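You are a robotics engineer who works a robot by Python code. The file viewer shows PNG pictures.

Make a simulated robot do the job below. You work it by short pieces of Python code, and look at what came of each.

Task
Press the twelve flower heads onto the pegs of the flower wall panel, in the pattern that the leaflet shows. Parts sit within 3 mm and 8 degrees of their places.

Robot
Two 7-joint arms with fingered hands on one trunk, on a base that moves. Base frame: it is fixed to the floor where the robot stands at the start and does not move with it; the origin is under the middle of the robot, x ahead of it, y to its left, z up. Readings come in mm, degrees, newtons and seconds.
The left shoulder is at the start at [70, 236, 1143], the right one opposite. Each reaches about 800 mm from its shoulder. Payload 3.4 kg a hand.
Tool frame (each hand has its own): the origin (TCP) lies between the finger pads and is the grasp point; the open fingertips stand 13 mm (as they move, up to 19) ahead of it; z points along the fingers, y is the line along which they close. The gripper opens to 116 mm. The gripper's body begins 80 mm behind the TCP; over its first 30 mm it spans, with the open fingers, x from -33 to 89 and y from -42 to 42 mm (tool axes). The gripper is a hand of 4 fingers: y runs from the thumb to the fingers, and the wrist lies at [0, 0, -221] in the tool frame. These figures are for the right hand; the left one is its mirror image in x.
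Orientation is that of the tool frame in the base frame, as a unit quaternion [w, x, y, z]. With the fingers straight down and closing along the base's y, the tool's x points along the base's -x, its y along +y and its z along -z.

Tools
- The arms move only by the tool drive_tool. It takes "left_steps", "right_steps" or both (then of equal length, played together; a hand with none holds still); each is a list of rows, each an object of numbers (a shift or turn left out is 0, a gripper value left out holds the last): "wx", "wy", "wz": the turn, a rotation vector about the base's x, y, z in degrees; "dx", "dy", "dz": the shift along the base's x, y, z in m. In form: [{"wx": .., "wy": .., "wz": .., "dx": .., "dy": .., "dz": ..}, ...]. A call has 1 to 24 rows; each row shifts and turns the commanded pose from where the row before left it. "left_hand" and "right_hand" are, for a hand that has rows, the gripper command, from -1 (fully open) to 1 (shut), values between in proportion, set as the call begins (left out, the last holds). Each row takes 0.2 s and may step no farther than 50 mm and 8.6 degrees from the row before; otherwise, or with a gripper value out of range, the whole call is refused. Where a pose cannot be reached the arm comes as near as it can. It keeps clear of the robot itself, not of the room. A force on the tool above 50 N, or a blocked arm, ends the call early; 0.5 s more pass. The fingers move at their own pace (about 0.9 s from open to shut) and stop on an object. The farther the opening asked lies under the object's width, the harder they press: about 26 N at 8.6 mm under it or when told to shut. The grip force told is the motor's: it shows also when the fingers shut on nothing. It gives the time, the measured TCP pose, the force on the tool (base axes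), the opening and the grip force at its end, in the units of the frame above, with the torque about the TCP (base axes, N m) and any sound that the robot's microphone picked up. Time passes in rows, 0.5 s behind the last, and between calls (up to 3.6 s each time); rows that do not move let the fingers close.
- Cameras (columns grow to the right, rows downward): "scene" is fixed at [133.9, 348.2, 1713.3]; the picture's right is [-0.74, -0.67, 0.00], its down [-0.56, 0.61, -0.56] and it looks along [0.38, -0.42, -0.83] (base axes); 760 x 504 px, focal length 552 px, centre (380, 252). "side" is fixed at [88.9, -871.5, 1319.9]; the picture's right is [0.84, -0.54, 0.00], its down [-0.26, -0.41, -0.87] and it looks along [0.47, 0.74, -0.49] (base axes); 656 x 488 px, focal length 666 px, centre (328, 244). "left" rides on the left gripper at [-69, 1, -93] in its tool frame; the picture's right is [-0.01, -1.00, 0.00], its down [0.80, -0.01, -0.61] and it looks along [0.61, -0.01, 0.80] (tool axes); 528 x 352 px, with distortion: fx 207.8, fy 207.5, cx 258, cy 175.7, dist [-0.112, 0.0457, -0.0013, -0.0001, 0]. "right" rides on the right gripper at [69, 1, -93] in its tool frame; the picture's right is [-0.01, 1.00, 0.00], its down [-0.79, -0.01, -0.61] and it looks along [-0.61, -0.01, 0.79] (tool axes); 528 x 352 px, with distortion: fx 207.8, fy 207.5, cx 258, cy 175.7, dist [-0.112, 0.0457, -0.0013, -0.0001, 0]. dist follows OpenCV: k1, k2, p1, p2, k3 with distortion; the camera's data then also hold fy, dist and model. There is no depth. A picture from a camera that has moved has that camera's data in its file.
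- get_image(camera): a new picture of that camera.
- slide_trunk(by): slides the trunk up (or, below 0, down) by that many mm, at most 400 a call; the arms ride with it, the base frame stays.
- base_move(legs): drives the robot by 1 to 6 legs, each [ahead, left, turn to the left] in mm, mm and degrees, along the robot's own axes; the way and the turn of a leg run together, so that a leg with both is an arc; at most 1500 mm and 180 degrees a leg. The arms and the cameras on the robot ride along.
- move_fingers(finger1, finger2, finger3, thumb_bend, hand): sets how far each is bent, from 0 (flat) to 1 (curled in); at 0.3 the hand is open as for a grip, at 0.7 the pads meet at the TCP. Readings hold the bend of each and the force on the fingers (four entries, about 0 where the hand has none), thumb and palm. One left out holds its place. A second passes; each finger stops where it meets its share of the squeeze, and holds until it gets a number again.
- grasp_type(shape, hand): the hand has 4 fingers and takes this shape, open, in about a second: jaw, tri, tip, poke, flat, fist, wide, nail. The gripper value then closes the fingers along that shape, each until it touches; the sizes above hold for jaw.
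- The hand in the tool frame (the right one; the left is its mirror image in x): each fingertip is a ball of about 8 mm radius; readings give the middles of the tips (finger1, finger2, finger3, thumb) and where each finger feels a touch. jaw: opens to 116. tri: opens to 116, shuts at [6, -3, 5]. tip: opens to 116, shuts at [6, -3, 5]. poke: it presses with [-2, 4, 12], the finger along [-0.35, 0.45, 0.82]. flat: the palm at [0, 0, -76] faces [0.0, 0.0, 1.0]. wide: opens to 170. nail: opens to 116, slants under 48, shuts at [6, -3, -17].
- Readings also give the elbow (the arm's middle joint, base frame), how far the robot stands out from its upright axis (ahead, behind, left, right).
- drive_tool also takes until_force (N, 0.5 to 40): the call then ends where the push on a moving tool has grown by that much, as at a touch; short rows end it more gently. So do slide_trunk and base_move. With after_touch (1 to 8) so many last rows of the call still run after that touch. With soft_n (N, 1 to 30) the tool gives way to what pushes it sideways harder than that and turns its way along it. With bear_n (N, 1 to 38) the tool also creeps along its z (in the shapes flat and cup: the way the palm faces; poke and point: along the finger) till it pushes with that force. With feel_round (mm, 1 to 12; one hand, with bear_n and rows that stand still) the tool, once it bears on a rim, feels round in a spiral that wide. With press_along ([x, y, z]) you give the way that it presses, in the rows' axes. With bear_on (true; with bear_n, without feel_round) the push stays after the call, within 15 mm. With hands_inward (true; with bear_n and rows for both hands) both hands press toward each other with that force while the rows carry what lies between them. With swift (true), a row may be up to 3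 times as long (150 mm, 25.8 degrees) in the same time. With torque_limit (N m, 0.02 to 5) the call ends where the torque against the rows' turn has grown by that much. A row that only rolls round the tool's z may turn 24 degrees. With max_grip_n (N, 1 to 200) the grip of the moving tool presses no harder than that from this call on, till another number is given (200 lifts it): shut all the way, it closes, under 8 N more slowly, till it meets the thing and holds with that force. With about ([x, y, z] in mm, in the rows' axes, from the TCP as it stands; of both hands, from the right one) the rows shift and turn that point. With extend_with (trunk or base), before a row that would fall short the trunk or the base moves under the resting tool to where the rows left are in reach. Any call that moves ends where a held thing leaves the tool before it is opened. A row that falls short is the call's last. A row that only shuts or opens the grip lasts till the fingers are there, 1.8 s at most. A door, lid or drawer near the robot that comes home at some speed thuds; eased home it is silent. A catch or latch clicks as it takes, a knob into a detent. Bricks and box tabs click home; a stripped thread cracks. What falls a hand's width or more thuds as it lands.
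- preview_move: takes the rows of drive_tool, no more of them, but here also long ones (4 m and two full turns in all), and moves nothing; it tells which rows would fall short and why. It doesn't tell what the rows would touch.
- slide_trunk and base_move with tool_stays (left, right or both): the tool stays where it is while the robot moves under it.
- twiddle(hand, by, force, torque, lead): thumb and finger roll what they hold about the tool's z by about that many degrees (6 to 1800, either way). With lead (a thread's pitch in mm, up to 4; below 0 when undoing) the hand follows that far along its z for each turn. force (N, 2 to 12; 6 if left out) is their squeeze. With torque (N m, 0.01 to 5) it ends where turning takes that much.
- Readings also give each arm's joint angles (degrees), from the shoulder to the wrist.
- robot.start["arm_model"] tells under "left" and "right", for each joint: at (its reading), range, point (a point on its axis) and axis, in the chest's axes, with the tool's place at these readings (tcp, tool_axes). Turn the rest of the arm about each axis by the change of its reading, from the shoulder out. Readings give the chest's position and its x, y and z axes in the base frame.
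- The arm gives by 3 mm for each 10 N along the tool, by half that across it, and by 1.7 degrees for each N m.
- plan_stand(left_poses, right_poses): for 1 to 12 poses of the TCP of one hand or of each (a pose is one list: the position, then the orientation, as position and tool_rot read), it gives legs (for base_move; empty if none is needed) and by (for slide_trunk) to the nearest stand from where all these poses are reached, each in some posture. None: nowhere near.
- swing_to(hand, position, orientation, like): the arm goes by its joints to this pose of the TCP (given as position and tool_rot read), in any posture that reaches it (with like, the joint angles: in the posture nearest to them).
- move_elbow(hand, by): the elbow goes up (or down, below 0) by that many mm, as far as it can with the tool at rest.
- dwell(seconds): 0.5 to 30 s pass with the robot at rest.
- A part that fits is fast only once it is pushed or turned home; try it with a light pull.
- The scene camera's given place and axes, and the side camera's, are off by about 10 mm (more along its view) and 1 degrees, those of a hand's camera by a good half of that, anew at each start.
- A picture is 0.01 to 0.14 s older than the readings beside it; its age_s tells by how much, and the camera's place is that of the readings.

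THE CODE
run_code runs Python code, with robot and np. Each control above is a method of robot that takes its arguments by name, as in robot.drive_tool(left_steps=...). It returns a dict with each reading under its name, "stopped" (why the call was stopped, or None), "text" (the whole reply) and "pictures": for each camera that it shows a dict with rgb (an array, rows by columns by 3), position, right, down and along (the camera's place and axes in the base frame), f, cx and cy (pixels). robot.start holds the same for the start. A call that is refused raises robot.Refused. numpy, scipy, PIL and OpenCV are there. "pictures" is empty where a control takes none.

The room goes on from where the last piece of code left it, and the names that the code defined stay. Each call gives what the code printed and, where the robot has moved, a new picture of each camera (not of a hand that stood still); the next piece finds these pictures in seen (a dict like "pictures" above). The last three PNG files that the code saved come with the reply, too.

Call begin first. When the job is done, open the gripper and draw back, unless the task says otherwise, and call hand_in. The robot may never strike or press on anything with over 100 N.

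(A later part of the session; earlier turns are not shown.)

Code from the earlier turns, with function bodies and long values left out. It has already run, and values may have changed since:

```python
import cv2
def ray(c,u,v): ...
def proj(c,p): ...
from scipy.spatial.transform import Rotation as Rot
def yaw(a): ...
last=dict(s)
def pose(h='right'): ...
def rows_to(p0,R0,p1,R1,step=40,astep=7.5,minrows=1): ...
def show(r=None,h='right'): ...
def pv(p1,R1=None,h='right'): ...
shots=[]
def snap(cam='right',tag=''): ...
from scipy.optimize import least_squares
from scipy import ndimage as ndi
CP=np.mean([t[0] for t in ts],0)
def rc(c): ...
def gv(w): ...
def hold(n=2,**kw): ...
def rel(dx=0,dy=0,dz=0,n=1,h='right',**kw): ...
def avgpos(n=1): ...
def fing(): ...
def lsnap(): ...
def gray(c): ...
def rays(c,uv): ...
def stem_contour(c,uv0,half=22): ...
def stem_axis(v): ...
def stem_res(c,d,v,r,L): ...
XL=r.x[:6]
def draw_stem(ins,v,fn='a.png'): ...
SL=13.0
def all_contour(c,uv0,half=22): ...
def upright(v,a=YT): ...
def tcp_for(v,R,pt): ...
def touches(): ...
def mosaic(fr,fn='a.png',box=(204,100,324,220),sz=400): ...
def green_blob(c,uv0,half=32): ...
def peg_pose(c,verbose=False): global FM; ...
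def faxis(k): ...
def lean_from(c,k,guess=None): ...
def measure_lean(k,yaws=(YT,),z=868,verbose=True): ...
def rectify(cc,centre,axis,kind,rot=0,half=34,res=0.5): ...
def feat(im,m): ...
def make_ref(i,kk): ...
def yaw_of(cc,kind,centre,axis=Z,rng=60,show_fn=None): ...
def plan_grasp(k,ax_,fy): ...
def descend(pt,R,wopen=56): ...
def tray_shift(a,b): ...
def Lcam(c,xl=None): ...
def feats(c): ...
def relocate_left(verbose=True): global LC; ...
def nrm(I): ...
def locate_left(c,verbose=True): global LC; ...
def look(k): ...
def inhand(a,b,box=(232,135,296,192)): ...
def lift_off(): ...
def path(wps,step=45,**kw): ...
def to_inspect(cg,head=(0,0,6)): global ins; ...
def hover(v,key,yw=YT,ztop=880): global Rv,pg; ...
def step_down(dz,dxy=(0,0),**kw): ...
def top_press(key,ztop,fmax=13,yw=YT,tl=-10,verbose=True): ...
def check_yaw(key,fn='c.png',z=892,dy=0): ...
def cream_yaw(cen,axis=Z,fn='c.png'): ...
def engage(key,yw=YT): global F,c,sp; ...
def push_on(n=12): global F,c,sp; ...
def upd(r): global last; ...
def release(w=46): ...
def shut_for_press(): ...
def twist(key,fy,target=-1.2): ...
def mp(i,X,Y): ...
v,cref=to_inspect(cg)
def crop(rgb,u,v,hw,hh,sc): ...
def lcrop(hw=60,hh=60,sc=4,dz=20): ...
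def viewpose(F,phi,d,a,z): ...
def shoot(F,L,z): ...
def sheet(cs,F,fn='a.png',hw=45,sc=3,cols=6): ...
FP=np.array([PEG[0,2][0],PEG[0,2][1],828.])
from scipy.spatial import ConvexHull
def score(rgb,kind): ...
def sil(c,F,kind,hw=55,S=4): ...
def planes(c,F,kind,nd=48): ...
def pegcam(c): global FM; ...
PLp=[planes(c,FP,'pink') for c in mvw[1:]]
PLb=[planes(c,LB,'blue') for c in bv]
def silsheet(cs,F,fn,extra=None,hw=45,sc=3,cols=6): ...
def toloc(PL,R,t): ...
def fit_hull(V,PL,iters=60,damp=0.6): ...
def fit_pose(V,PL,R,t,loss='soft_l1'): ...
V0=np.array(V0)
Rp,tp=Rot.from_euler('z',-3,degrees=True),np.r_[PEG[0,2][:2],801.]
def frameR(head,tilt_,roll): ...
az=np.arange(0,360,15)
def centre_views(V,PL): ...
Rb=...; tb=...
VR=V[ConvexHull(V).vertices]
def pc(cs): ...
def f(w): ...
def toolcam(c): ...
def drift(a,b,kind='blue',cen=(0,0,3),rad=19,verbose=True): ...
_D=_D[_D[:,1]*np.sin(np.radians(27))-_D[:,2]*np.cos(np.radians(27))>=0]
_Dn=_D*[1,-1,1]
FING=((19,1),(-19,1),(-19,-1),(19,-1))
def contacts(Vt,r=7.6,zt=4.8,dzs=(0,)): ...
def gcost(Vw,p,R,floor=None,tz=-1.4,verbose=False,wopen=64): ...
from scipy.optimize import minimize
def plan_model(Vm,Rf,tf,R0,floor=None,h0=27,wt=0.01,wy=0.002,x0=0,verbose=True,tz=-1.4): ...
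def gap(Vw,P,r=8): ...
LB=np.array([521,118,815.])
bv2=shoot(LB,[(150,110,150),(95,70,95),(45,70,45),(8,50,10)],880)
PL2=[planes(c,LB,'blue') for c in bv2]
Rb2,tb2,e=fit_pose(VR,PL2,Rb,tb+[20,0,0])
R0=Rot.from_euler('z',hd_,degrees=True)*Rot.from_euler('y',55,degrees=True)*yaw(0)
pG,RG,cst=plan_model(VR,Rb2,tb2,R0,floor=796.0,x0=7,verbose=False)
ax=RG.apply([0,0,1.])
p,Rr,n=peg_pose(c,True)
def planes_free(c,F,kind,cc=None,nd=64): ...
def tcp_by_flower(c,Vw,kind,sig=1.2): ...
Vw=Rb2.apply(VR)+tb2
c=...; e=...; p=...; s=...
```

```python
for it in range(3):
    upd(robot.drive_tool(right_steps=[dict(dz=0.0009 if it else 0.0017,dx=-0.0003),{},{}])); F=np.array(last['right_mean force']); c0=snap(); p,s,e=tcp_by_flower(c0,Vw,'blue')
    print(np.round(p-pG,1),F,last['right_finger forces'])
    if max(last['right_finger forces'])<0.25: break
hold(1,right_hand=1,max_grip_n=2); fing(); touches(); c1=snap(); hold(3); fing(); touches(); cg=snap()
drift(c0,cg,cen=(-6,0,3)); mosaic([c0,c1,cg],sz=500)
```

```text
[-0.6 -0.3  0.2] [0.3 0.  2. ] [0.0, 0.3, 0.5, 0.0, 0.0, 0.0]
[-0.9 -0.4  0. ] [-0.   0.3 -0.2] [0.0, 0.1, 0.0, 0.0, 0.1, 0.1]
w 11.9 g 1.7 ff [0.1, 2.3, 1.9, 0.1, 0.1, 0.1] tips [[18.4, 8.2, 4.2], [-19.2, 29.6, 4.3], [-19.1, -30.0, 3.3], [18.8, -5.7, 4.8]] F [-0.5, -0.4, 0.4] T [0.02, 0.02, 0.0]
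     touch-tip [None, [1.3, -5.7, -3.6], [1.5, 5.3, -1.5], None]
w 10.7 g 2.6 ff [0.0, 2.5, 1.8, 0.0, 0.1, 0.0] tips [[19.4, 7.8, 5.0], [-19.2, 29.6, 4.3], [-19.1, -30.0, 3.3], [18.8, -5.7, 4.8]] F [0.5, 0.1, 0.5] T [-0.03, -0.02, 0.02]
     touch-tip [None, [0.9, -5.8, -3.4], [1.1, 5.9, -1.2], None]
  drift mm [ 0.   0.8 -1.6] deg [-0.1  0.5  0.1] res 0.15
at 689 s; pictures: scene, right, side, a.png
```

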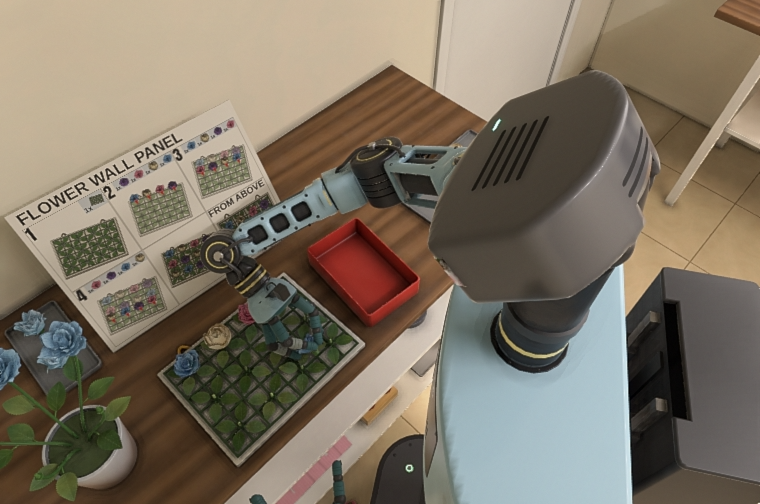

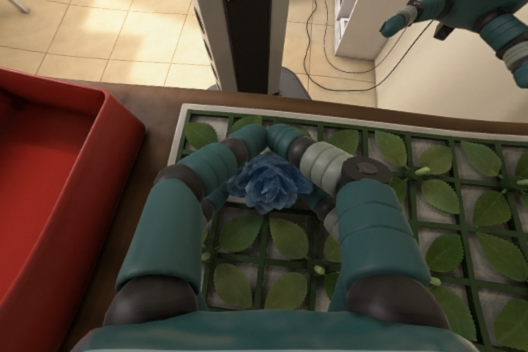

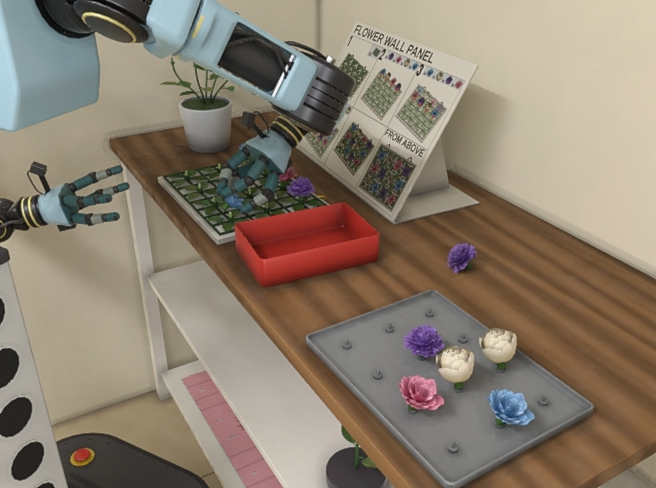

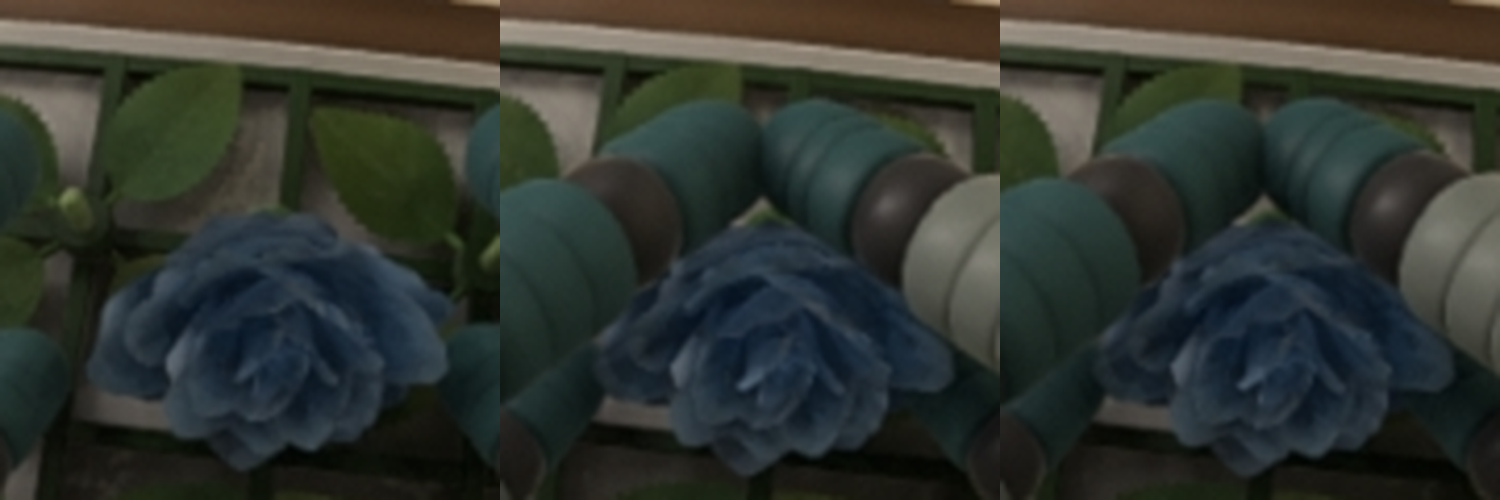

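```python
hold(3,right_hand=gv(56)); c=snap(); drift(c0,c,cen=(-6,0,3))
ax=RG.apply([0,0,1.])
rel(*(-ax*2.2+[0,0,-0.9]),n=1); hold(2); c0b=snap(); print(last['right_finger forces'],last['right_mean force']); p,s,e=tcp_by_flower(c0b,Vw,'blue'); print(p-pG,e,RG.inv().apply(p-pG))
gcost(Vw,p,c0b['tR'],796.4,verbose=True)
silsheet([c0b],LB,'b.png',[(Vw,(255,0,0))],sc=6,hw=60,cols=1)
```

```text
drift mm [-0.6  0.4 -0.7] deg [-0.2 -0.4  0. ] res 0.1
[0.0, 0.1, 0.1, 0.1, 0.0, 0.1] [-0.73, -0.14, -0.14]
[ 0.9 -0.2  1.6] 0.25426981848885866 [ 0.8 -0.3 -1.6]
y [ 11.   31.4 -31.6 -10.1] 
 touch [[-7.0, -2.8, -0.7], [3.1, -6.9, -0.7], [1.9, 7.3, 0.6], [-5.7, 4.6, -1.9]] 
 z at 2 higher [ 0.7 -0.5  2.6 -0.7] 2 lower [-1.2 -0.9 -1.3 -2. ] floor gap 1.9 cost 22.9
at 692 s; pictures: scene, right, side, b.png
```

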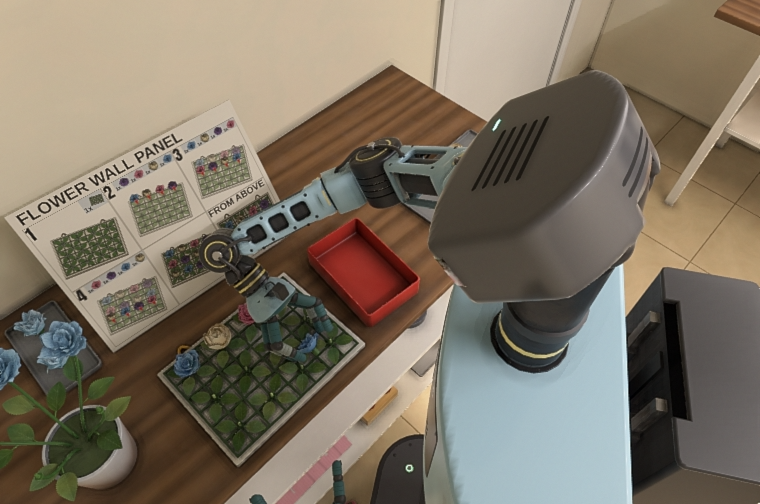

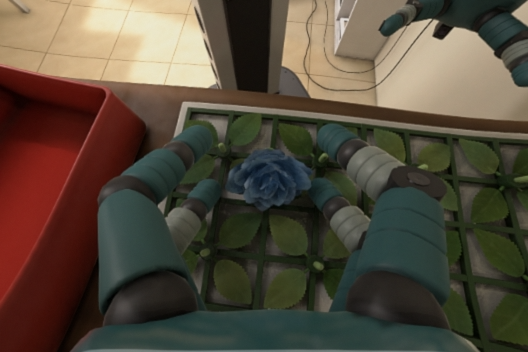

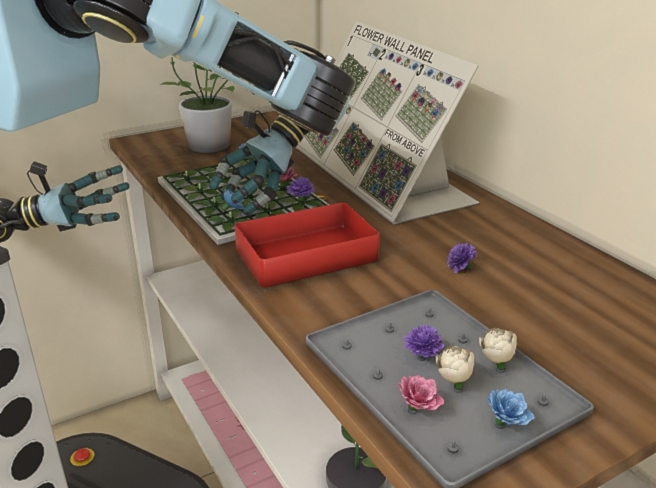

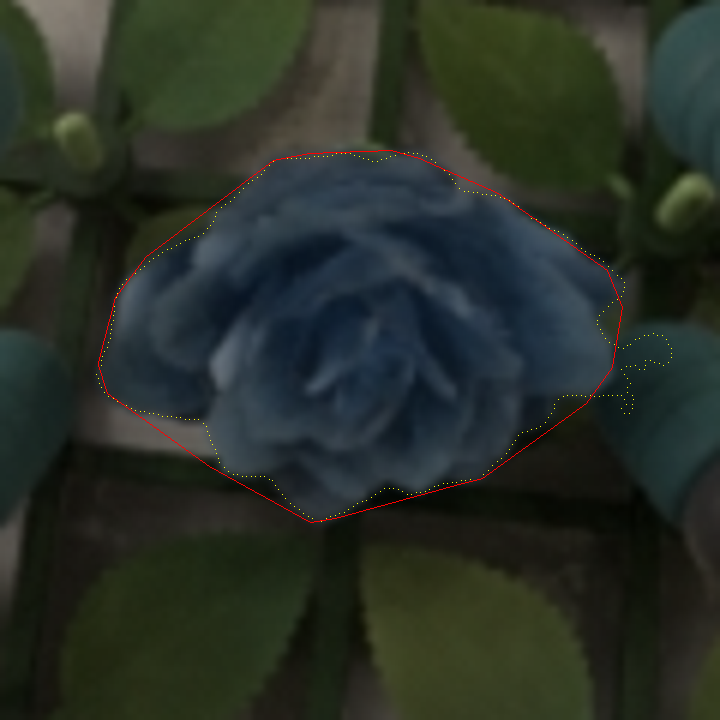

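```python
upd(robot.drive_tool(right_steps=[dict(dz=-0.0011,dx=0.0004),{},{}])); c0=snap(); p,s,e=tcp_by_flower(c0,Vw,'blue'); print(p-pG,RG.inv().apply(p-pG),last['right_finger forces'])
hold(1,right_hand=1,max_grip_n=2); fing(); touches(); c1=snap(); hold(3); fing(); touches(); cg=snap()
drift(c0,cg,cen=(-6,0,3)); mosaic([c0,c1,cg],sz=500)
```

```text
[ 0.7 -0.5  0.4] [-0.1 -0.6 -0.8] [0.0, 0.1, 0.0, 0.0, 0.0, 0.1]
w 13.4 g 2.1 ff [0.1, 1.8, 1.4, 0.1, 0.1, 0.0] tips [[19.4, 7.8, 4.8], [-19.8, 30.9, 4.3], [-18.6, -29.7, 4.2], [18.9, -5.4, 4.1]] F [0.0, 0.2, 1.0] T [0.01, 0.01, -0.02]
     touch-tip [None, [2.2, -6.4, -3.8], [1.5, 6.0, -0.8], None]
w 13.4 g 2.1 ff [0.1, 1.5, 1.4, 0.0, 0.0, 0.0] tips [[18.8, 8.7, 4.3], [-19.1, 30.5, 5.4], [-18.6, -29.7, 4.2], [18.9, -5.4, 4.1]] F [-0.1, 0.2, 0.3] T [0.01, -0.02, -0.03]
     touch-tip [None, [1.9, -4.7, -4.1], [2.6, 5.2, -0.9], None]
  drift mm [-0.9  1.  -1.9] deg [-1.3  0.8  0.9] res 0.16
at 696 s; pictures: scene, right, side, a.png
```

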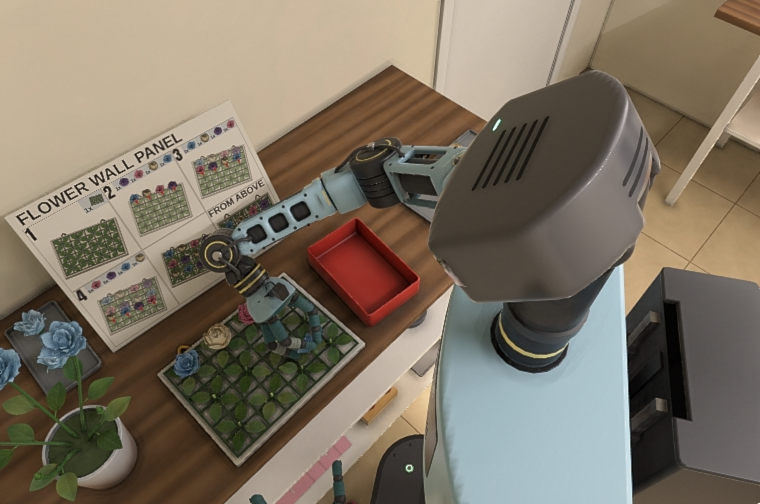

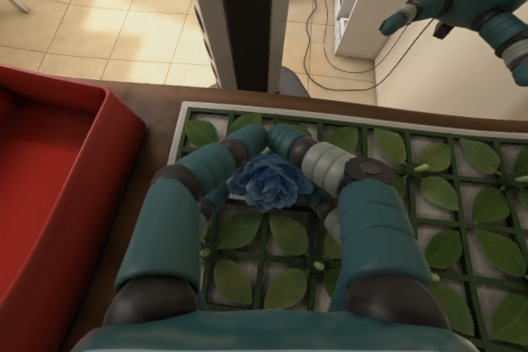

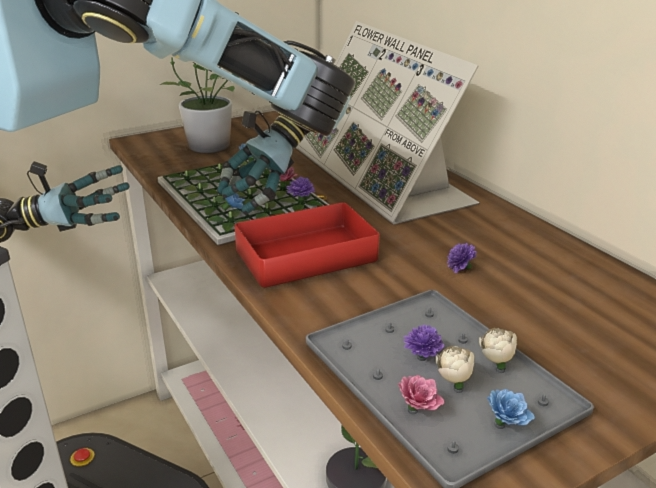

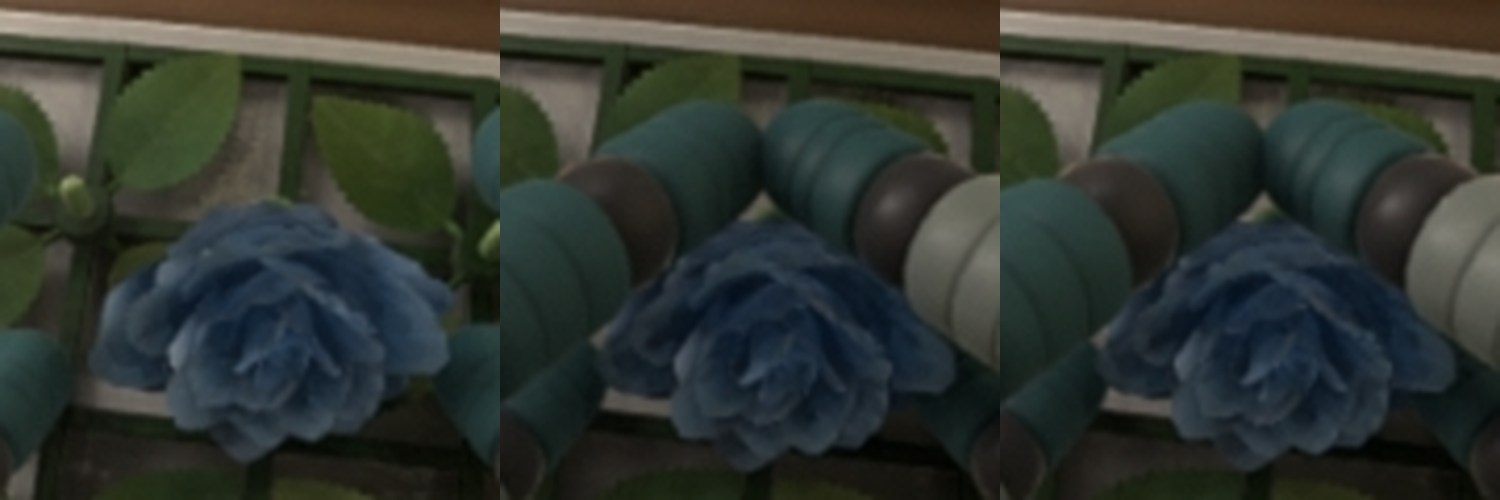

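```python
dr=drift(c0,cg,cen=(-6,0,3)); Vt=c0['tR'].inv().apply(Vw-p); cen=np.array([-6,0,3.]); Vt=Rot.from_rotvec(np.radians(dr[3:])).apply(Vt-cen)+cen+dr[:3]
Y,Tn=contacts(Vt); print(Y.round(1),Tn.round(1).tolist())
hold(3,right_hand=gv(58)); rel(*(-ax*14+[0,0,6]),n=3); hold(1); c=snap(); p,s,e=tcp_by_flower(c,Vw,'blue'); print(p-pG,s,e)
def pcost(Vw,p,R,tz=-0.6,verbose=False):
    Vt=R.inv().apply(Vw-p); c=0
    Y,Tn=contacts(Vt,dzs=(-2,0,2)); T=Tn[:,1:3]
    Tx=[contacts(Vt+[dx,0,0])[1][0,1:3] for dx in (-2.5,2.5)]
    c=np.sum((T[1,:,2]-tz)**2)*1.5+0.4*np.sum((T[[0,2],:,2]-tz)**2)+1.0*np.sum(T[1,:,0]**2)+0.3*sum(np.sum(t[:,0]**2)+np.sum((t[:,2]-tz)**2) for t in Tx)+0.5*(Y[1,1:3].sum()/2)**2
    c+=max(Vt[:,0].max()-8,0)**2
    if verbose: print('y',Y[1,1:3].round(1),'touch',T[1].round(1).tolist(),'z-2/+2',T[0,:,2].round(1),T[2,:,2].round(1),'x-/+',Tx[0][:,0].round(1),Tx[1][:,0].round(1),'xmax',Vt[:,0].max().round(1),'cost',round(c,1))
    return c
def plan_pinch(Vm,Rf,tf,R0,h0=28,wy=0.004,wt=0.01,verbose=True,tz=-0.6):
    Vw=Rf.apply(Vm)+tf; cen=Rf.apply([1,-2,h0])+tf
    def mk(w):
        R=R0*Rot.from_euler('zx',w[3:]*2,degrees=True); return cen+R.apply(w[:3]-[-19,0,4.8]),R
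    def f(w):
        p,R=mk(w); st=R.inv().apply(tf-p); return pcost(Vw,p,R,tz)+wy*(2*w[3])**2+wt*(2*w[4])**2
    r=minimize(f,np.zeros(5),method='Nelder-Mead',options=dict(initial_simplex=np.r_[np.zeros((1,5)),np.eye(5)*2],maxfev=500,xatol=0.1,fatol=0.02)); p,R=mk(r.x)
    if verbose: pcost(Vw,p,R,tz,True); print('   w',r.x.round(1),'stem in tool',R.inv().apply(tf-p).round(1),R.inv().apply(Rf.apply([0,0,-1])).round(2),'tips z',(R.apply([[-19,37,4.8],[-19,-37,4.8]])+p)[:,2].round(0))
    return p,R,r.fun
R0=Rot.from_euler('z',6.3,degrees=True)*Rot.from_euler('y',52,degrees=True)*yaw(0)
PP={}
for dy in (-20,-10,0,10,20): print(dy); PP[dy]=plan_pinch(VR,Rb2,tb2,R0*Rot.from_euler('z',dy,degrees=True))
```

```text
drift mm [-0.9  1.  -1.9] deg [-1.3  0.8  0.9] res 0.16
[[ 10.9  32.4 -30.3  -7.2]] [[[-7.0, -2.8, -1.2], [2.7, -7.0, -1.0], [2.1, 7.1, -1.4], [-6.1, 4.1, -2.0]]]
[ 8.9  0.2 14.3] [-0.   0.2 -1.8] 0.25418714856895064
-20
y [ 34.8 -34.3] touch [[-0.7, -7.5, -0.6], [-0.9, 7.5, -0.7]] z-2/+2 [1.3 1.2] [-2.4 -2.5] x-/+ [-1.2 -1.3] [1. 1.] xmax 3.9 cost 8.5
   w [ 0.7  0.6 -0.2  1.9 -3. ] stem in tool [-17.6  -0.5  33. ] [ 0.1 -0.1  1. ] tips z [826. 805.]
-10
y [ 32.9 -32.7] touch [[1.2, -7.4, -1.5], [-0.4, 7.5, -0.6]] z-2/+2 [-1.2  1.3] [-1.6 -2.5] x-/+ [ 1.2 -1.8] [1.4 0.8] xmax 8.3 cost 8.9
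   w [-3.7 -0.4  0.8  5.2 -1.6] stem in tool [-12.5   1.1  31.9] [ 0.1 -0.1  1. ] tips z [812. 810.]
0
y [ 31.8 -31.9] touch [[0.4, -7.5, -1.2], [-1.3, 7.4, -0.5]] z-2/+2 [-1.2  0.8] [-1.6 -2.1] x-/+ [ 0.2 -1.6] [ 1.5 -1. ] xmax 6.3 cost 6.8
   w [-2.2  0.2  2.6  3.6  0.1] stem in tool [-13.4   1.8  30.1] [ 0.1 -0.   1. ] tips z [808. 815.]
10
y [ 32.2 -31.2] touch [[0.4, -7.5, -1.2], [-1.0, 7.5, -0.5]] z-2/+2 [-1.   0.8] [-1.4 -2.1] x-/+ [-0.  -1.4] [ 1.8 -0.8] xmax 6.0 cost 5.9
   w [-2.3 -0.2  2.8  0.2  0.1] stem in tool [-13.3   2.   29.8] [ 0.1 -0.   1. ] tips z [806. 817.]
20
y [ 30.7 -30.7] touch [[0.5, -7.5, -1.1], [-1.6, 7.4, -0.9]] z-2/+2 [0. 1.] [-1.4 -1.8] x-/+ [ 0.4 -1.8] [ 1.1 -1.3] xmax 4.4 cost 7.2
   w [-1.   1.1  2.2  1.6 -2. ] stem in tool [-14.4  -2.2  30.4] [ 0.1 -0.1  1. ] tips z [802. 822.]
at 699 s; pictures: scene, right, side
```

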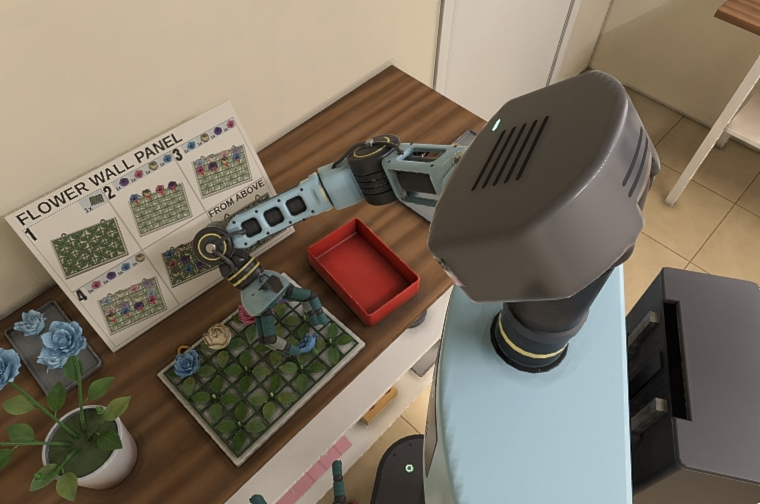

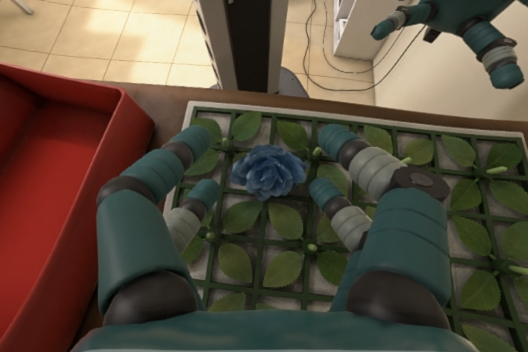

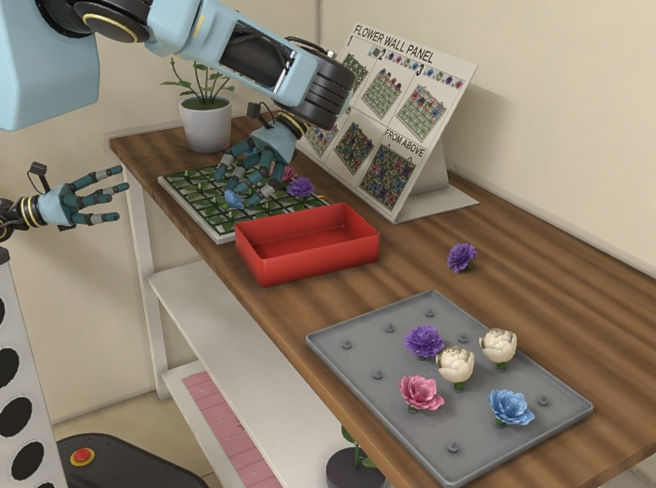

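```python
def fit_hull(V,PL,iters=60,damp=0.6,shrink=0.03):
    N=np.concatenate([p[0] for p in PL]); d=np.concatenate([p[1] for p in PL]); V=V.copy(); cen=np.array([1,-1,28.])
    for it in range(iters):
        S_=N@V.T; T=0.25; Wt=np.exp((S_-S_.max(1)[:,None])/T); Wt/=Wt.sum(1)[:,None]; r=np.clip(d-S_.max(1),-2,1.0)
        for i in range(len(V)):
            w=Wt[:,i]; A=(N*w[:,None]).T@N+damp*np.eye(3); V[i]+=np.linalg.solve(A,N.T@(w*r)+shrink*(cen-V[i])*[0.15,0.15,0.5])*0.8
    return V,d-(N@V.T).max(1)
cl=snap('left'); locate_left(cl); cl['cc']=Lcam(cl)
PLl=[]
_sil=sil
def sil(c,F,kind,hw=None,S=4): return _sil(c,F,kind,hw or (55 if c['cam']=='right' else 17),S)
PLl=[planes(cl,FP,'pink',32)]
silsheet([cl],FP,'a.png',[(Rp.apply(VR)+tp,(255,0,0))],hw=20,sc=14,cols=1)
V=V0.copy(); 
for it in range(5):
    L=toloc(PLp,Rp,tp)+toloc(PLb,Rb,tb)+toloc(PL2,Rb2,tb2)
    if it: L=centre_views(V,L)
    V,res=fit_hull(V,L,40); Rb,tb,e=fit_pose(V,PLb,Rb,tb); Rb2,tb2,e2=fit_pose(V,PL2,Rb2,tb2)
print(res.std(),e,e2,Rb2.as_euler('ZYZ',degrees=True),tb2)
VR_old=VR; VR=V[ConvexHull(V).vertices]
print([(int(a_),VR[(VR@[np.cos(np.radians(a_)),np.sin(np.radians(a_)),0]).argmax()].round(0).tolist()) for a_ in az])
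print(VR[VR[:,2]<23].round(0).tolist())
Vw=Rb2.apply(VR)+tb2; p,s,e=tcp_by_flower(c0,Vw,'blue'); Vt=c0['tR'].inv().apply(Vw-p); Vt=Rot.from_rotvec(np.radians(dr[3:])).apply(Vt-cen)+cen+dr[:3]
Y,Tn=contacts(Vt); print(Y.round(1),Tn.round(1).tolist())
silsheet([cl],FP,'b.png',[(Rp.apply(VR)+tp,(255,0,0))],hw=20,sc=14,cols=1)
```

```text
left cam [-3.05, -0.91, 1.23, -0.06, 0.22, 0.18] med 0.12
0.42766144186093247 0.6477804080712177 0.42022869302664023 [  5.9  57.7 -27.1] [494.8 115.  799.8]
[(0, [24.0, 6.0, 32.0]), (15, [24.0, 6.0, 32.0]), (30, [24.0, 6.0, 32.0]), (45, [21.0, 10.0, 32.0]), (60, [10.0, 19.0, 23.0]), (75, [3.0, 22.0, 30.0]), (90, [-6.0, 22.0, 32.0]), (105, [-6.0, 22.0, 32.0]), (120, [-17.0, 19.0, 30.0]), (135, [-17.0, 19.0, 30.0]), (150, [-22.0, 13.0, 31.0]), (165, [-22.0, 13.0, 31.0]), (180, [-23.0, 7.0, 31.0]), (195, [-20.0, -11.0, 29.0]), (210, [-19.0, -16.0, 28.0]), (225, [-19.0, -16.0, 28.0]), (240, [-16.0, -18.0, 28.0]), (255, [-2.0, -22.0, 25.0]), (270, [8.0, -24.0, 24.0]), (285, [15.0, -23.0, 27.0]), (300, [15.0, -23.0, 27.0]), (315, [20.0, -20.0, 27.0]), (330, [20.0, -20.0, 27.0]), (345, [22.0, -15.0, 25.0])]
[[-7.0, 8.0, 15.0], [-11.0, 0.0, 16.0], [-8.0, -6.0, 16.0], [0.0, -12.0, 16.0], [-10.0, 15.0, 22.0], [-11.0, -13.0, 21.0], [-3.0, -17.0, 20.0], [8.0, -15.0, 18.0], [10.0, 19.0, 23.0], [-19.0, -3.0, 23.0], [5.0, -23.0, 23.0]]
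[[ 10.4  32.4 -30.2  -7.1]] [[[-6.9, -2.8, -1.2], [1.9, -7.2, -1.3], [2.0, 7.2, -1.3], [-6.1, 4.1, -2.0]]]
at 699 s; pictures: a.png, b.png
```

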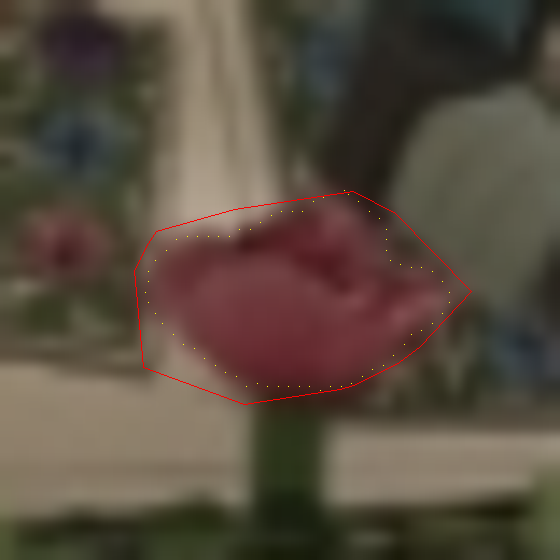

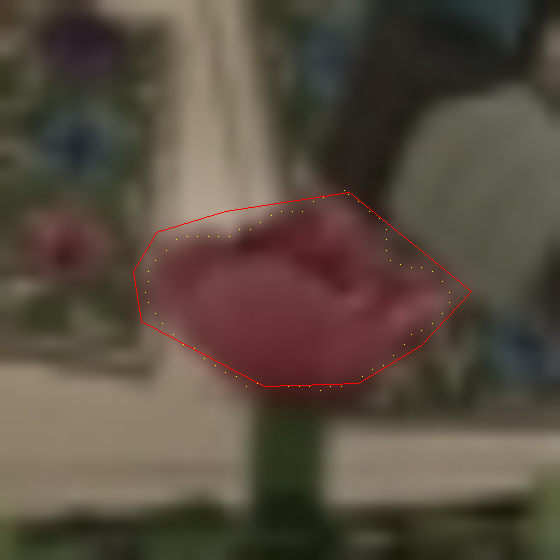

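```python
L=centre_views(VR,toloc(PLp,Rp,tp)+toloc(PLb,Rb,tb)+toloc(PL2,Rb2,tb2))
N=np.concatenate([p_[0] for p_ in L]); d=np.concatenate([p_[1] for p_ in L]); vid=np.concatenate([[i]*len(p_[1]) for i,p_ in enumerate(L)])
i=np.argmin(np.linalg.norm(VR-[10,19,23],axis=1)); V2=VR.copy(); V2[i]=[10,18.5,30]
r1=d-(N@VR.T).max(1); r2=d-(N@V2.T).max(1); ch=np.abs(r1-r2)>0.5
print([(int(vid[j]),N[j].round(1).tolist(),round(r1[j],1),round(r2[j],1)) for j in np.nonzero(ch)[0]])
VR=V2
Vw=Rb2.apply(VR)+tb2; Vt=c0['tR'].inv().apply(Vw-p); Vt=Rot.from_rotvec(np.radians(dr[3:])).apply(Vt-cen)+cen+dr[:3]
Y,Tn=contacts(Vt); print(Y.round(1),Tn.round(1).tolist())
for dy in (-20,-10,0,10): print(dy); PP[dy]=plan_pinch(VR,Rb2,tb2,R0*Rot.from_euler('z',dy,degrees=True))
silsheet(bv2+[c0],LB,'b.png',[(Vw,(255,0,0))],sc=4,cols=5)
```

```text
[(0, [0.6, 0.8, 0.1], np.float64(-0.3), np.float64(-1.0)), (9, [0.5, 0.8, 0.2], np.float64(0.2), np.float64(-0.4)), (10, [0.5, 0.9, -0.2], np.float64(0.2), np.float64(1.2)), (10, [0.5, 0.8, -0.2], np.float64(0.1), np.float64(1.4)), (10, [0.6, 0.7, -0.3], np.float64(-0.0), np.float64(1.6))]
[[ 10.4  32.4 -30.2  -7.1]] [[[-6.9, -2.8, -1.2], [1.9, -7.2, -1.3], [2.0, 7.2, -1.3], [-6.1, 4.1, -2.0]]]
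-20
y [ 34.5 -34.5] touch [[-0.5, -7.5, -0.6], [-1.0, 7.5, -0.6]] z-2/+2 [1.3 1.3] [-2.5 -2.4] x-/+ [-1.5 -1.5] [1.8 0.9] xmax 4.6 cost 9.3
   w [ 0.1  0.9 -0.   2.7 -2.7] stem in tool [-17.3  -0.5  32.8] [ 0.1 -0.1  1. ] tips z [824. 806.]
-10
y [ 33.1 -33.2] touch [[1.6, -7.4, -0.9], [0.0, 7.5, -0.7]] z-2/+2 [-0.2  1.2] [-1.7 -2.4] x-/+ [ 1.6 -1.1] [1.7 0.4] xmax 8.1 cost 7.9
   w [-3.3  0.1 -0.5  4.  -2.8] stem in tool [-13.4  -0.3  33.3] [ 0.1 -0.1  1. ] tips z [816. 809.]
0
y [ 32.4 -32.4] touch [[0.6, -7.5, -0.9], [-1.1, 7.4, -0.9]] z-2/+2 [0.4 0.9] [-1.8 -2.5] x-/+ [ 0.4 -1.7] [ 1.  -0.7] xmax 4.2 cost 6.9
   w [-0.   1.   0.3  3.3 -3.8] stem in tool [-16.4  -2.6  32.5] [ 0.1 -0.1  1. ] tips z [814. 815.]
10
y [ 31.5 -31.6] touch [[0.7, -7.5, -1.1], [-0.9, 7.5, -0.5]] z-2/+2 [-0.8  0.7] [-1.5 -2.2] x-/+ [ 0.  -1.3] [ 1.9 -0.6] xmax 6.4 cost 6.1
   w [-2.8  0.4  2.8  0.9 -0.1] stem in tool [-13.1   1.2  29.8] [ 0.1 -0.   1. ] tips z [805. 817.]
at 699 s; pictures: b.png
```

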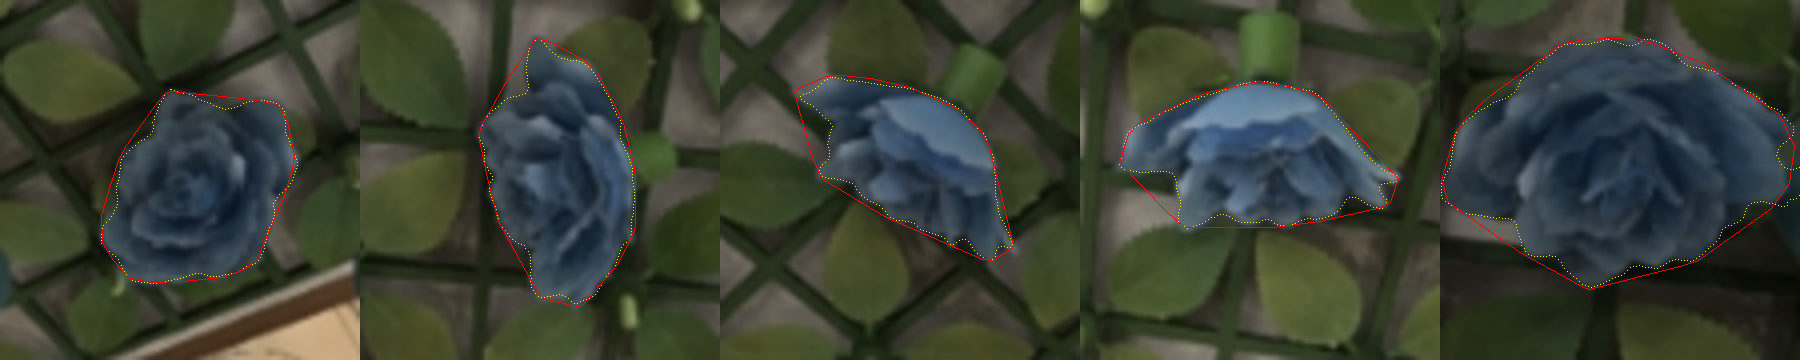

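```python
ZB=[1.3,2.0,-0.6,-0.7]
def contacts(Vt,r=7.2,zt=4.8,dzs=(0,)):
    hs={1:(_D@Vt.T).max(1)+r,-1:(_Dn@Vt.T).max(1)+r}; Y=np.zeros((len(dzs),4)); Tn=np.zeros((len(dzs),4,3))
    for a_,dz in enumerate(dzs):
        for b_,(x,s) in enumerate(FING):
            D=_D if s>0 else _Dn; y=(hs[s]-D[:,0]*x-D[:,2]*(zt+dz+ZB[b_]))/_D[:,1]; w=np.exp(-(y-y.min())/0.06); w/=w.sum()
            Y[a_,b_]=s*y.min(); Tn[a_,b_]=-r*(w@D)
    return Y,Tn
Y,Tn=contacts(Vt); print(Y.round(1),Tn.round(1).tolist())
pG,RG,cst=plan_pinch(VR,Rb2,tb2,R0*Rot.from_euler('z',2,degrees=True),wt=0.004,wy=0.01)
ax=RG.apply([0,0,1.]); print(pG,ax); pv(pG,RG)
```

```text
[[  8.7  31.6 -29.9  -6.7]] [[[-6.6, -2.6, -1.1], [1.5, -6.7, -2.2], [2.0, 6.8, -0.7], [-5.8, 3.9, -1.9]]]
y [ 31.9 -31.8] touch [[0.5, -7.1, -1.1], [-0.8, 7.1, -0.7]] z-2/+2 [0.5 1. ] [-2.1 -2.3] x-/+ [ 0.3 -1.6] [ 1.4 -0.4] xmax 4.3 cost 6.8
   w [-0.3  0.9 -0.2  3.3 -5.3] stem in tool [-16.2  -4.   32.8] [ 0.1 -0.2  1. ] tips z [814. 815.]
[511.3 117.1 832.6] [-0.8  0.1 -0.6]
every row is in reach
right fingertips at the last pose, as now bent (base frame): [[502.0, 155.0, 845.0], [524.0, 152.0, 815.0], [516.0, 80.0, 816.0], [492.0, 82.0, 845.0]]
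at 699 s; pictures: scene, side
```

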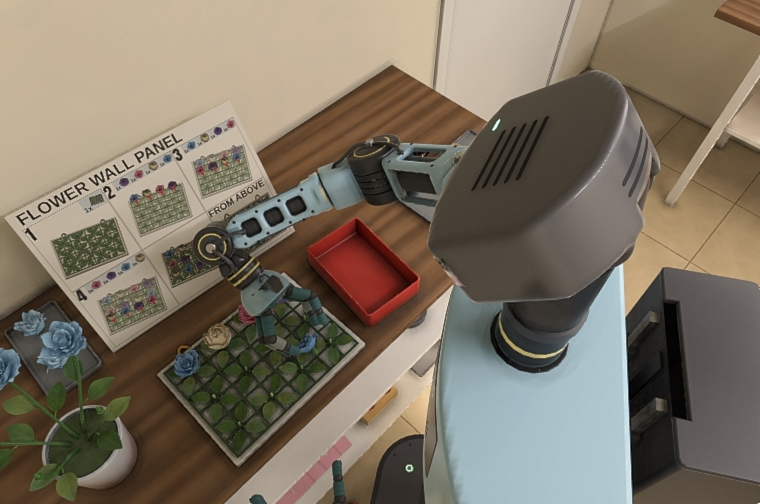

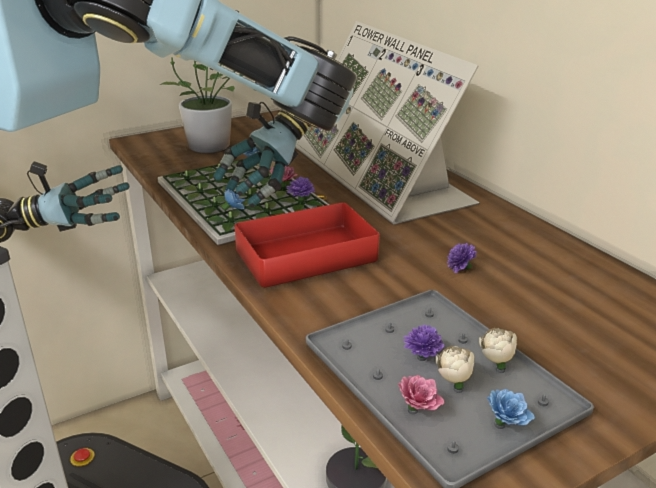

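```python
def servo(Vw,kind,pG,RG,tol=0.7,tries=3):
    for it in range(tries+1):
        c=snap(); p,s,e=tcp_by_flower(c,Vw,kind); er=pG-p; print('  err',er.round(1),'corr',s.round(1),'fit',round(e,2),'rot',(c['tR']*RG.inv()).as_rotvec(degrees=True).round(1))
        if np.linalg.norm(er)<tol or it==tries: break
        if np.linalg.norm(er)>5:
            rel(*er,n=4,until_force=2.5)
            if last['stopped']: show(); raise RuntimeError('touch')
        else: rel(*(er*0.85))
    return c,p
path([(pG-ax*16+[0,0,5],RG)],step=10,right_hand=gv(58)); hold(1)
c0,p=servo(Vw,'blue',pG,RG)
hold(1,right_hand=1,max_grip_n=1.3); fing(); touches(); c1=snap(); hold(3); fing(); touches(); cg=snap()
drift(c0,cg,cen=(-17,0,3)); mosaic([c0,c1,cg],sz=500,box=(204,110,324,230))
```

```text
err [-13.7   1.7 -13.3] corr [-0.  -0.1 -2.5] fit 0.33 rot [-0.3 -0.1  0.2]
  err [ 0.2 -0.6 -0.8] corr [ 0.6  0.2 -2. ] fit 0.33 rot [-0.4  0.   0.5]
  err [-0.8  0.5  0.6] corr [ 0.5  0.6 -1.9] fit 0.28 rot [-0.3 -0.1  0.1]
  err [0.  0.  0.5] corr [-0.7  0.  -2.3] fit 0.33 rot [-0.3 -0.1  0.3]
w 11.9 g 1.2 ff [0.1, 1.0, 1.1, 0.0, 0.0, 0.0] tips [[19.1, 7.5, 5.5], [-18.6, 30.4, 4.8], [-18.8, -32.3, 4.5], [18.4, -5.8, 4.9]] F [0.0, 0.0, 0.0] T [-0.04, 0.03, -0.01]
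     touch-tip [None, [2.0, -5.5, -2.2], [-0.9, 6.9, -0.3], None]
w 11.9 g 1.1 ff [0.0, 1.0, 0.9, 0.0, 0.0, 0.0] tips [[19.1, 7.5, 5.5], [-18.6, 30.4, 4.8], [-18.8, -32.3, 4.5], [18.4, -5.8, 4.9]] F [0.0, 0.6, 0.3] T [-0.01, 0.0, 0.01]
     touch-tip [None, [2.1, -6.2, -0.9], [0.1, 6.8, -0.1], None]
  drift mm [ 0.5 -0.5 -0.6] deg [-1.   0.1 -0.7] res 0.09
at 708 s; pictures: scene, right, side, a.png
```

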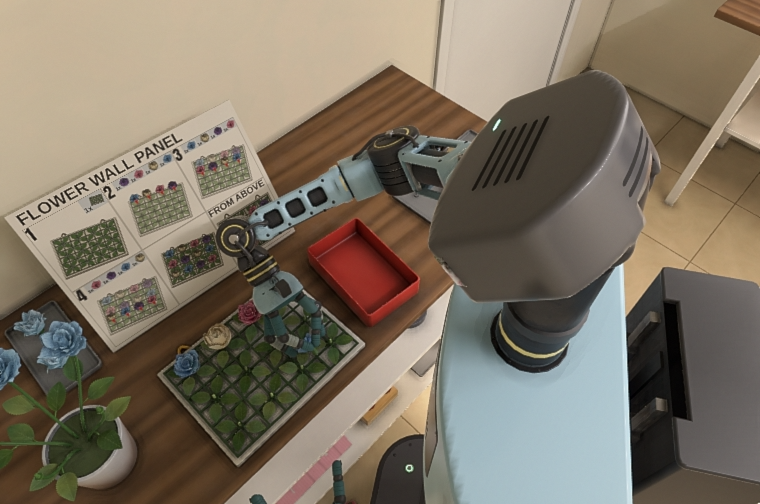

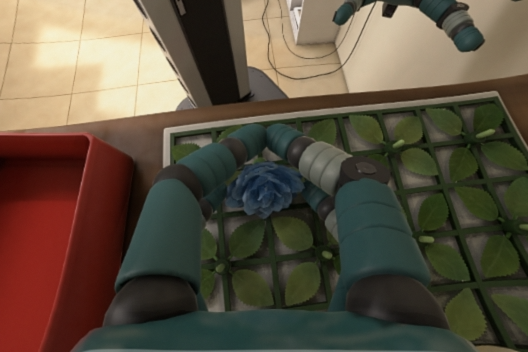

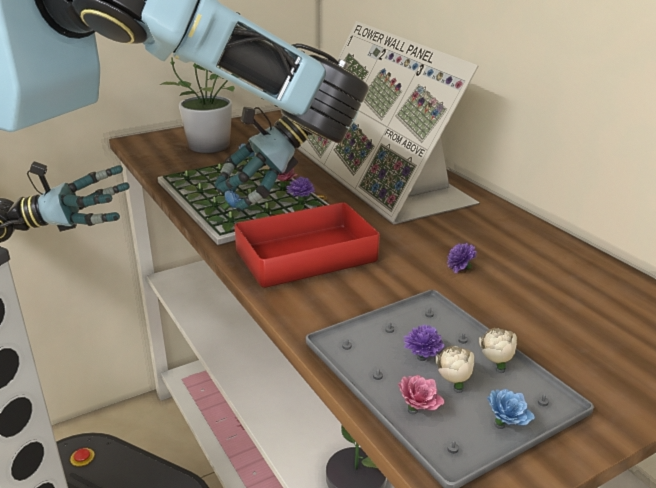

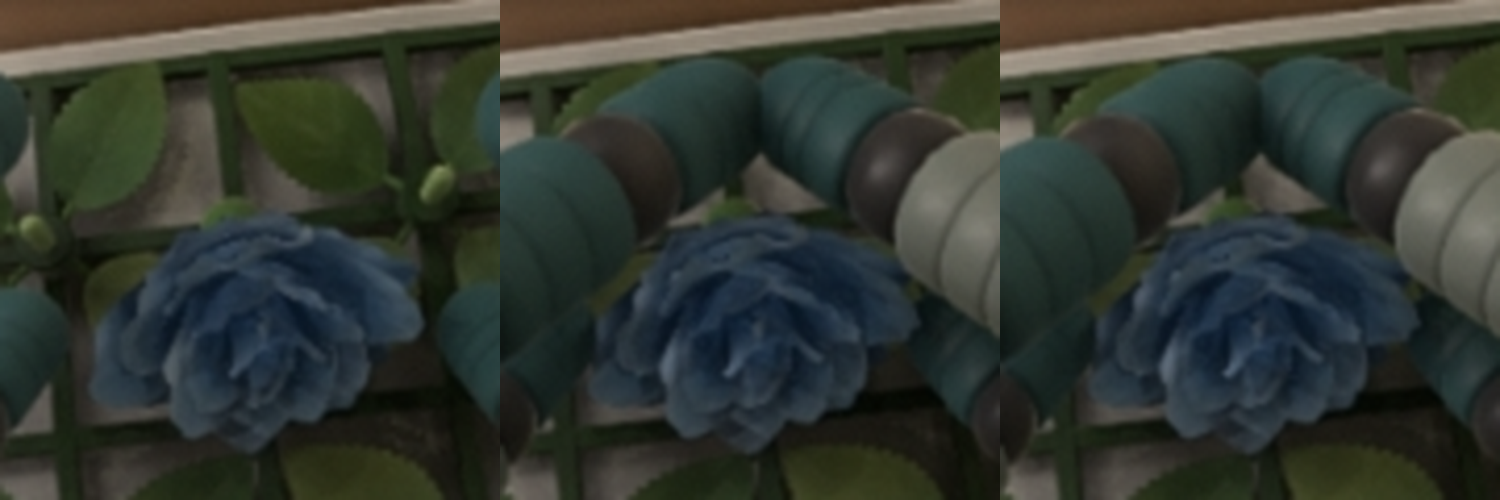

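```python
def fit_stem2(ins,v0,verbose=True):
    cams=[Lcam(c,XL) for c in ins]; n=len(ins); a0=stem_axis(v0); m0=v0[:3]-5.5*a0
    A=np.eye(3)*0.01;b=m0*0.01; uvs=[]
    for cc in cams:
        uv=green_blob(cc,proj(cc,cc['rp']+cc['rR'].apply(m0)),half=14); uvs.append(uv); o,d=ray(cc,*uv)
        o=cc['rR'].inv().apply(o-cc['rp']); d=cc['rR'].inv().apply(d); M=np.eye(3)-np.outer(d,d); A+=M; b+=M@o
    m=np.linalg.solve(A,b); v=np.r_[m+5.5*a0,v0[3:]]
    for c,uv in zip(ins,uvs): c['pts']=stem_contour(c,uv+[0,4])
    off=np.zeros(3*n); rr=5.1
    for it in range(4):
        ds=[rays(cc,c['pts']) for c,cc in zip(ins,cams)]
        def f(w):
            out=[w[6:]/0.45*0.6,[(w[5]-5.1)*5],(w[3:5]-v0[3:5])*0.25]
            for i,(cc,d) in enumerate(zip(cams,ds)):
                e=dict(cc); e['rp']=cc['rp']+w[6+3*i:9+3*i]
                out.append(stem_res(e,d,w[:5],w[5],SL+4)*2)
            return np.concatenate(out)
        r=least_squares(f,np.r_[v,rr,off],loss='soft_l1',f_scale=0.6); v,rr,off=r.x[:5],r.x[5],r.x[6:]
        if it==3: break
        for i,(c,cc) in enumerate(zip(ins,cams)):
            e=dict(cc); e['rp']=cc['rp']+off[3*i:3*i+3]
            pts=all_contour(c,proj(cc,c['rp']+c['rR'].apply(v[:3]))); d=rays(cc,pts)
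            a=stem_res(e,d,v,rr,SL-3.5); c['pts']=pts[np.abs(a)<(1.0,0.7,0.5)[it]]
    if verbose: print('stem',np.round(v,2).tolist(),'model',np.round(v0,1).tolist(),'r',round(rr,2),'rms',round(float(np.std(r.fun[3*n+3:])/2),2),'n',[len(c['pts']) for c in ins],'off',off.round(1))
    return v
def v_of(Rt,tt):
    a=Rt.apply([0,0,-1.]); return np.r_[tt+Rt.apply([0,0,1.5]),np.degrees(np.arctan(a[:2]/a[2]))]
def moved(Rt,tt,dr,cen):
    D=Rot.from_rotvec(np.radians(dr[3:])); return D*Rt,D.apply(tt-cen)+cen+dr[:3]
def yaw_for(Rt,v,target=-1.2):
    a=60.
    for it in range(4):
        x=(upright(v,a)*Rt).apply([1,0,0]); a-=(np.degrees(np.arctan2(x[1],x[0]))-target+180)%360-180
    return a
def spath(wps,step=30,astep=6,**kw):
    p,R=pose(); rows=[]
    for p1,R1 in wps:
        rows+=rows_to(p,R,p1,R1,step,astep); p,R=np.array(p1,float),R1
    for i in range(0,len(rows),24):
        upd(robot.drive_tool(right_steps=rows[i:i+24],**kw))
        if last['stopped']: print(last['text'][-300:]); raise RuntimeError('stopped')
    if np.linalg.norm(pose()[0]-p)>8: print(last['text'][-700:]); raise RuntimeError('short')
CEN=np.array([-17,0,3.])
Rt0=c0['tR'].inv()*Rb2; tt0=c0['tR'].inv().apply(tb2-p)
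def state(c,lim=2.5):
    dr=drift(c0,c,cen=CEN); print('   ff',np.array(last['right_finger forces'])[[0,1,2,4]],end=''); touches()
    if np.linalg.norm(dr[:3])>lim or np.linalg.norm(dr[3:])>10: raise RuntimeError('moves in hand')
    return moved(Rt0,tt0,dr,CEN)
rel(0,0,14,n=3); Rt,tt=state(snap()); v0=v_of(Rt,tt); ya=yaw_for(Rt,v0); print(v0,ya)
SP=np.array([522,115,850.])
R1=upright(v0,15); spath([(tcp_for(v0,R1,SP),R1)]); Rt,tt=state(snap())
R1=upright(v0,ya+70); spath([(tcp_for(v0,R1,SP),R1)]); ins=[lsnap()]; Rt,tt=state(shots[-2])
R1=upright(v0,ya); spath([(tcp_for(v0,R1,SP),R1)]); ins.append(lsnap()); cref=shots[-2]; Rt,tt=state(cref)
for c in ins: locate_left(c)
v=fit_stem2(ins,v_of(Rt,tt)); draw_stem(ins,v,'a.png')
```

```text
drift mm [ 0.5 -0.5 -0.6] deg [-0.9  0.2 -0.7] res 0.09
   ff [0.1 1.  1.  0.1]     touch-tip [None, [2.3, -5.4, -2.2], [0.1, 7.1, -0.7], None]
[-15.2  -3.5  30.4   4.7  -9.6] 17.26407372407448
  drift mm [ 0.4 -0.6 -0.3] deg [-1.1  0.3 -0.8] res 0.15
   ff [0.  0.8 0.8 0.1]     touch-tip [None, [1.9, -5.4, -1.0], [-0.6, 7.5, 0.7], None]
  drift mm [ 0.9 -0.4 -1. ] deg [-1.4  0.5 -1.2] res 0.18
   ff [0.1 0.9 0.9 0.1]     touch-tip [None, [0.6, -5.5, -0.7], [-0.3, 7.9, 0.6], None]
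  drift mm [ 0.3 -0.6 -0.3] deg [-1.1  0.3 -1. ] res 0.12
   ff [0.1 0.8 0.9 0.1]     touch-tip [None, [1.1, -4.5, -1.3], [0.3, 7.4, 0.2], None]
  left cam [-2.87, -1.05, 1.32, -0.07, 0.22, 0.19] med 0.08
  left cam [-2.98, -1.02, 1.34, -0.07, 0.22, 0.18] med 0.08
Traceback (most recent call last):
  File "code121", line 55, in <module>
    v=fit_stem2(ins,v_of(Rt,tt)); draw_stem(ins,v,'a.png')
  File "code121", line 5, in fit_stem2
    uv=green_blob(cc,proj(cc,cc['rp']+cc['rR'].apply(m0)),half=14); uvs.append(uv); o,d=ray(cc,*uv)
  File "code49", line 6, in green_blob
    green=lab==(1+np.argmax(ndi.sum(green,lab,range(1,n+1))))
                  ~~~~~~~~~^^^^^^^^^^^^^^^^^^^^^^^^^^^^^^^^^
ValueError: attempt to get argmax of an empty sequence
at 721 s; pictures: scene, right, side
```

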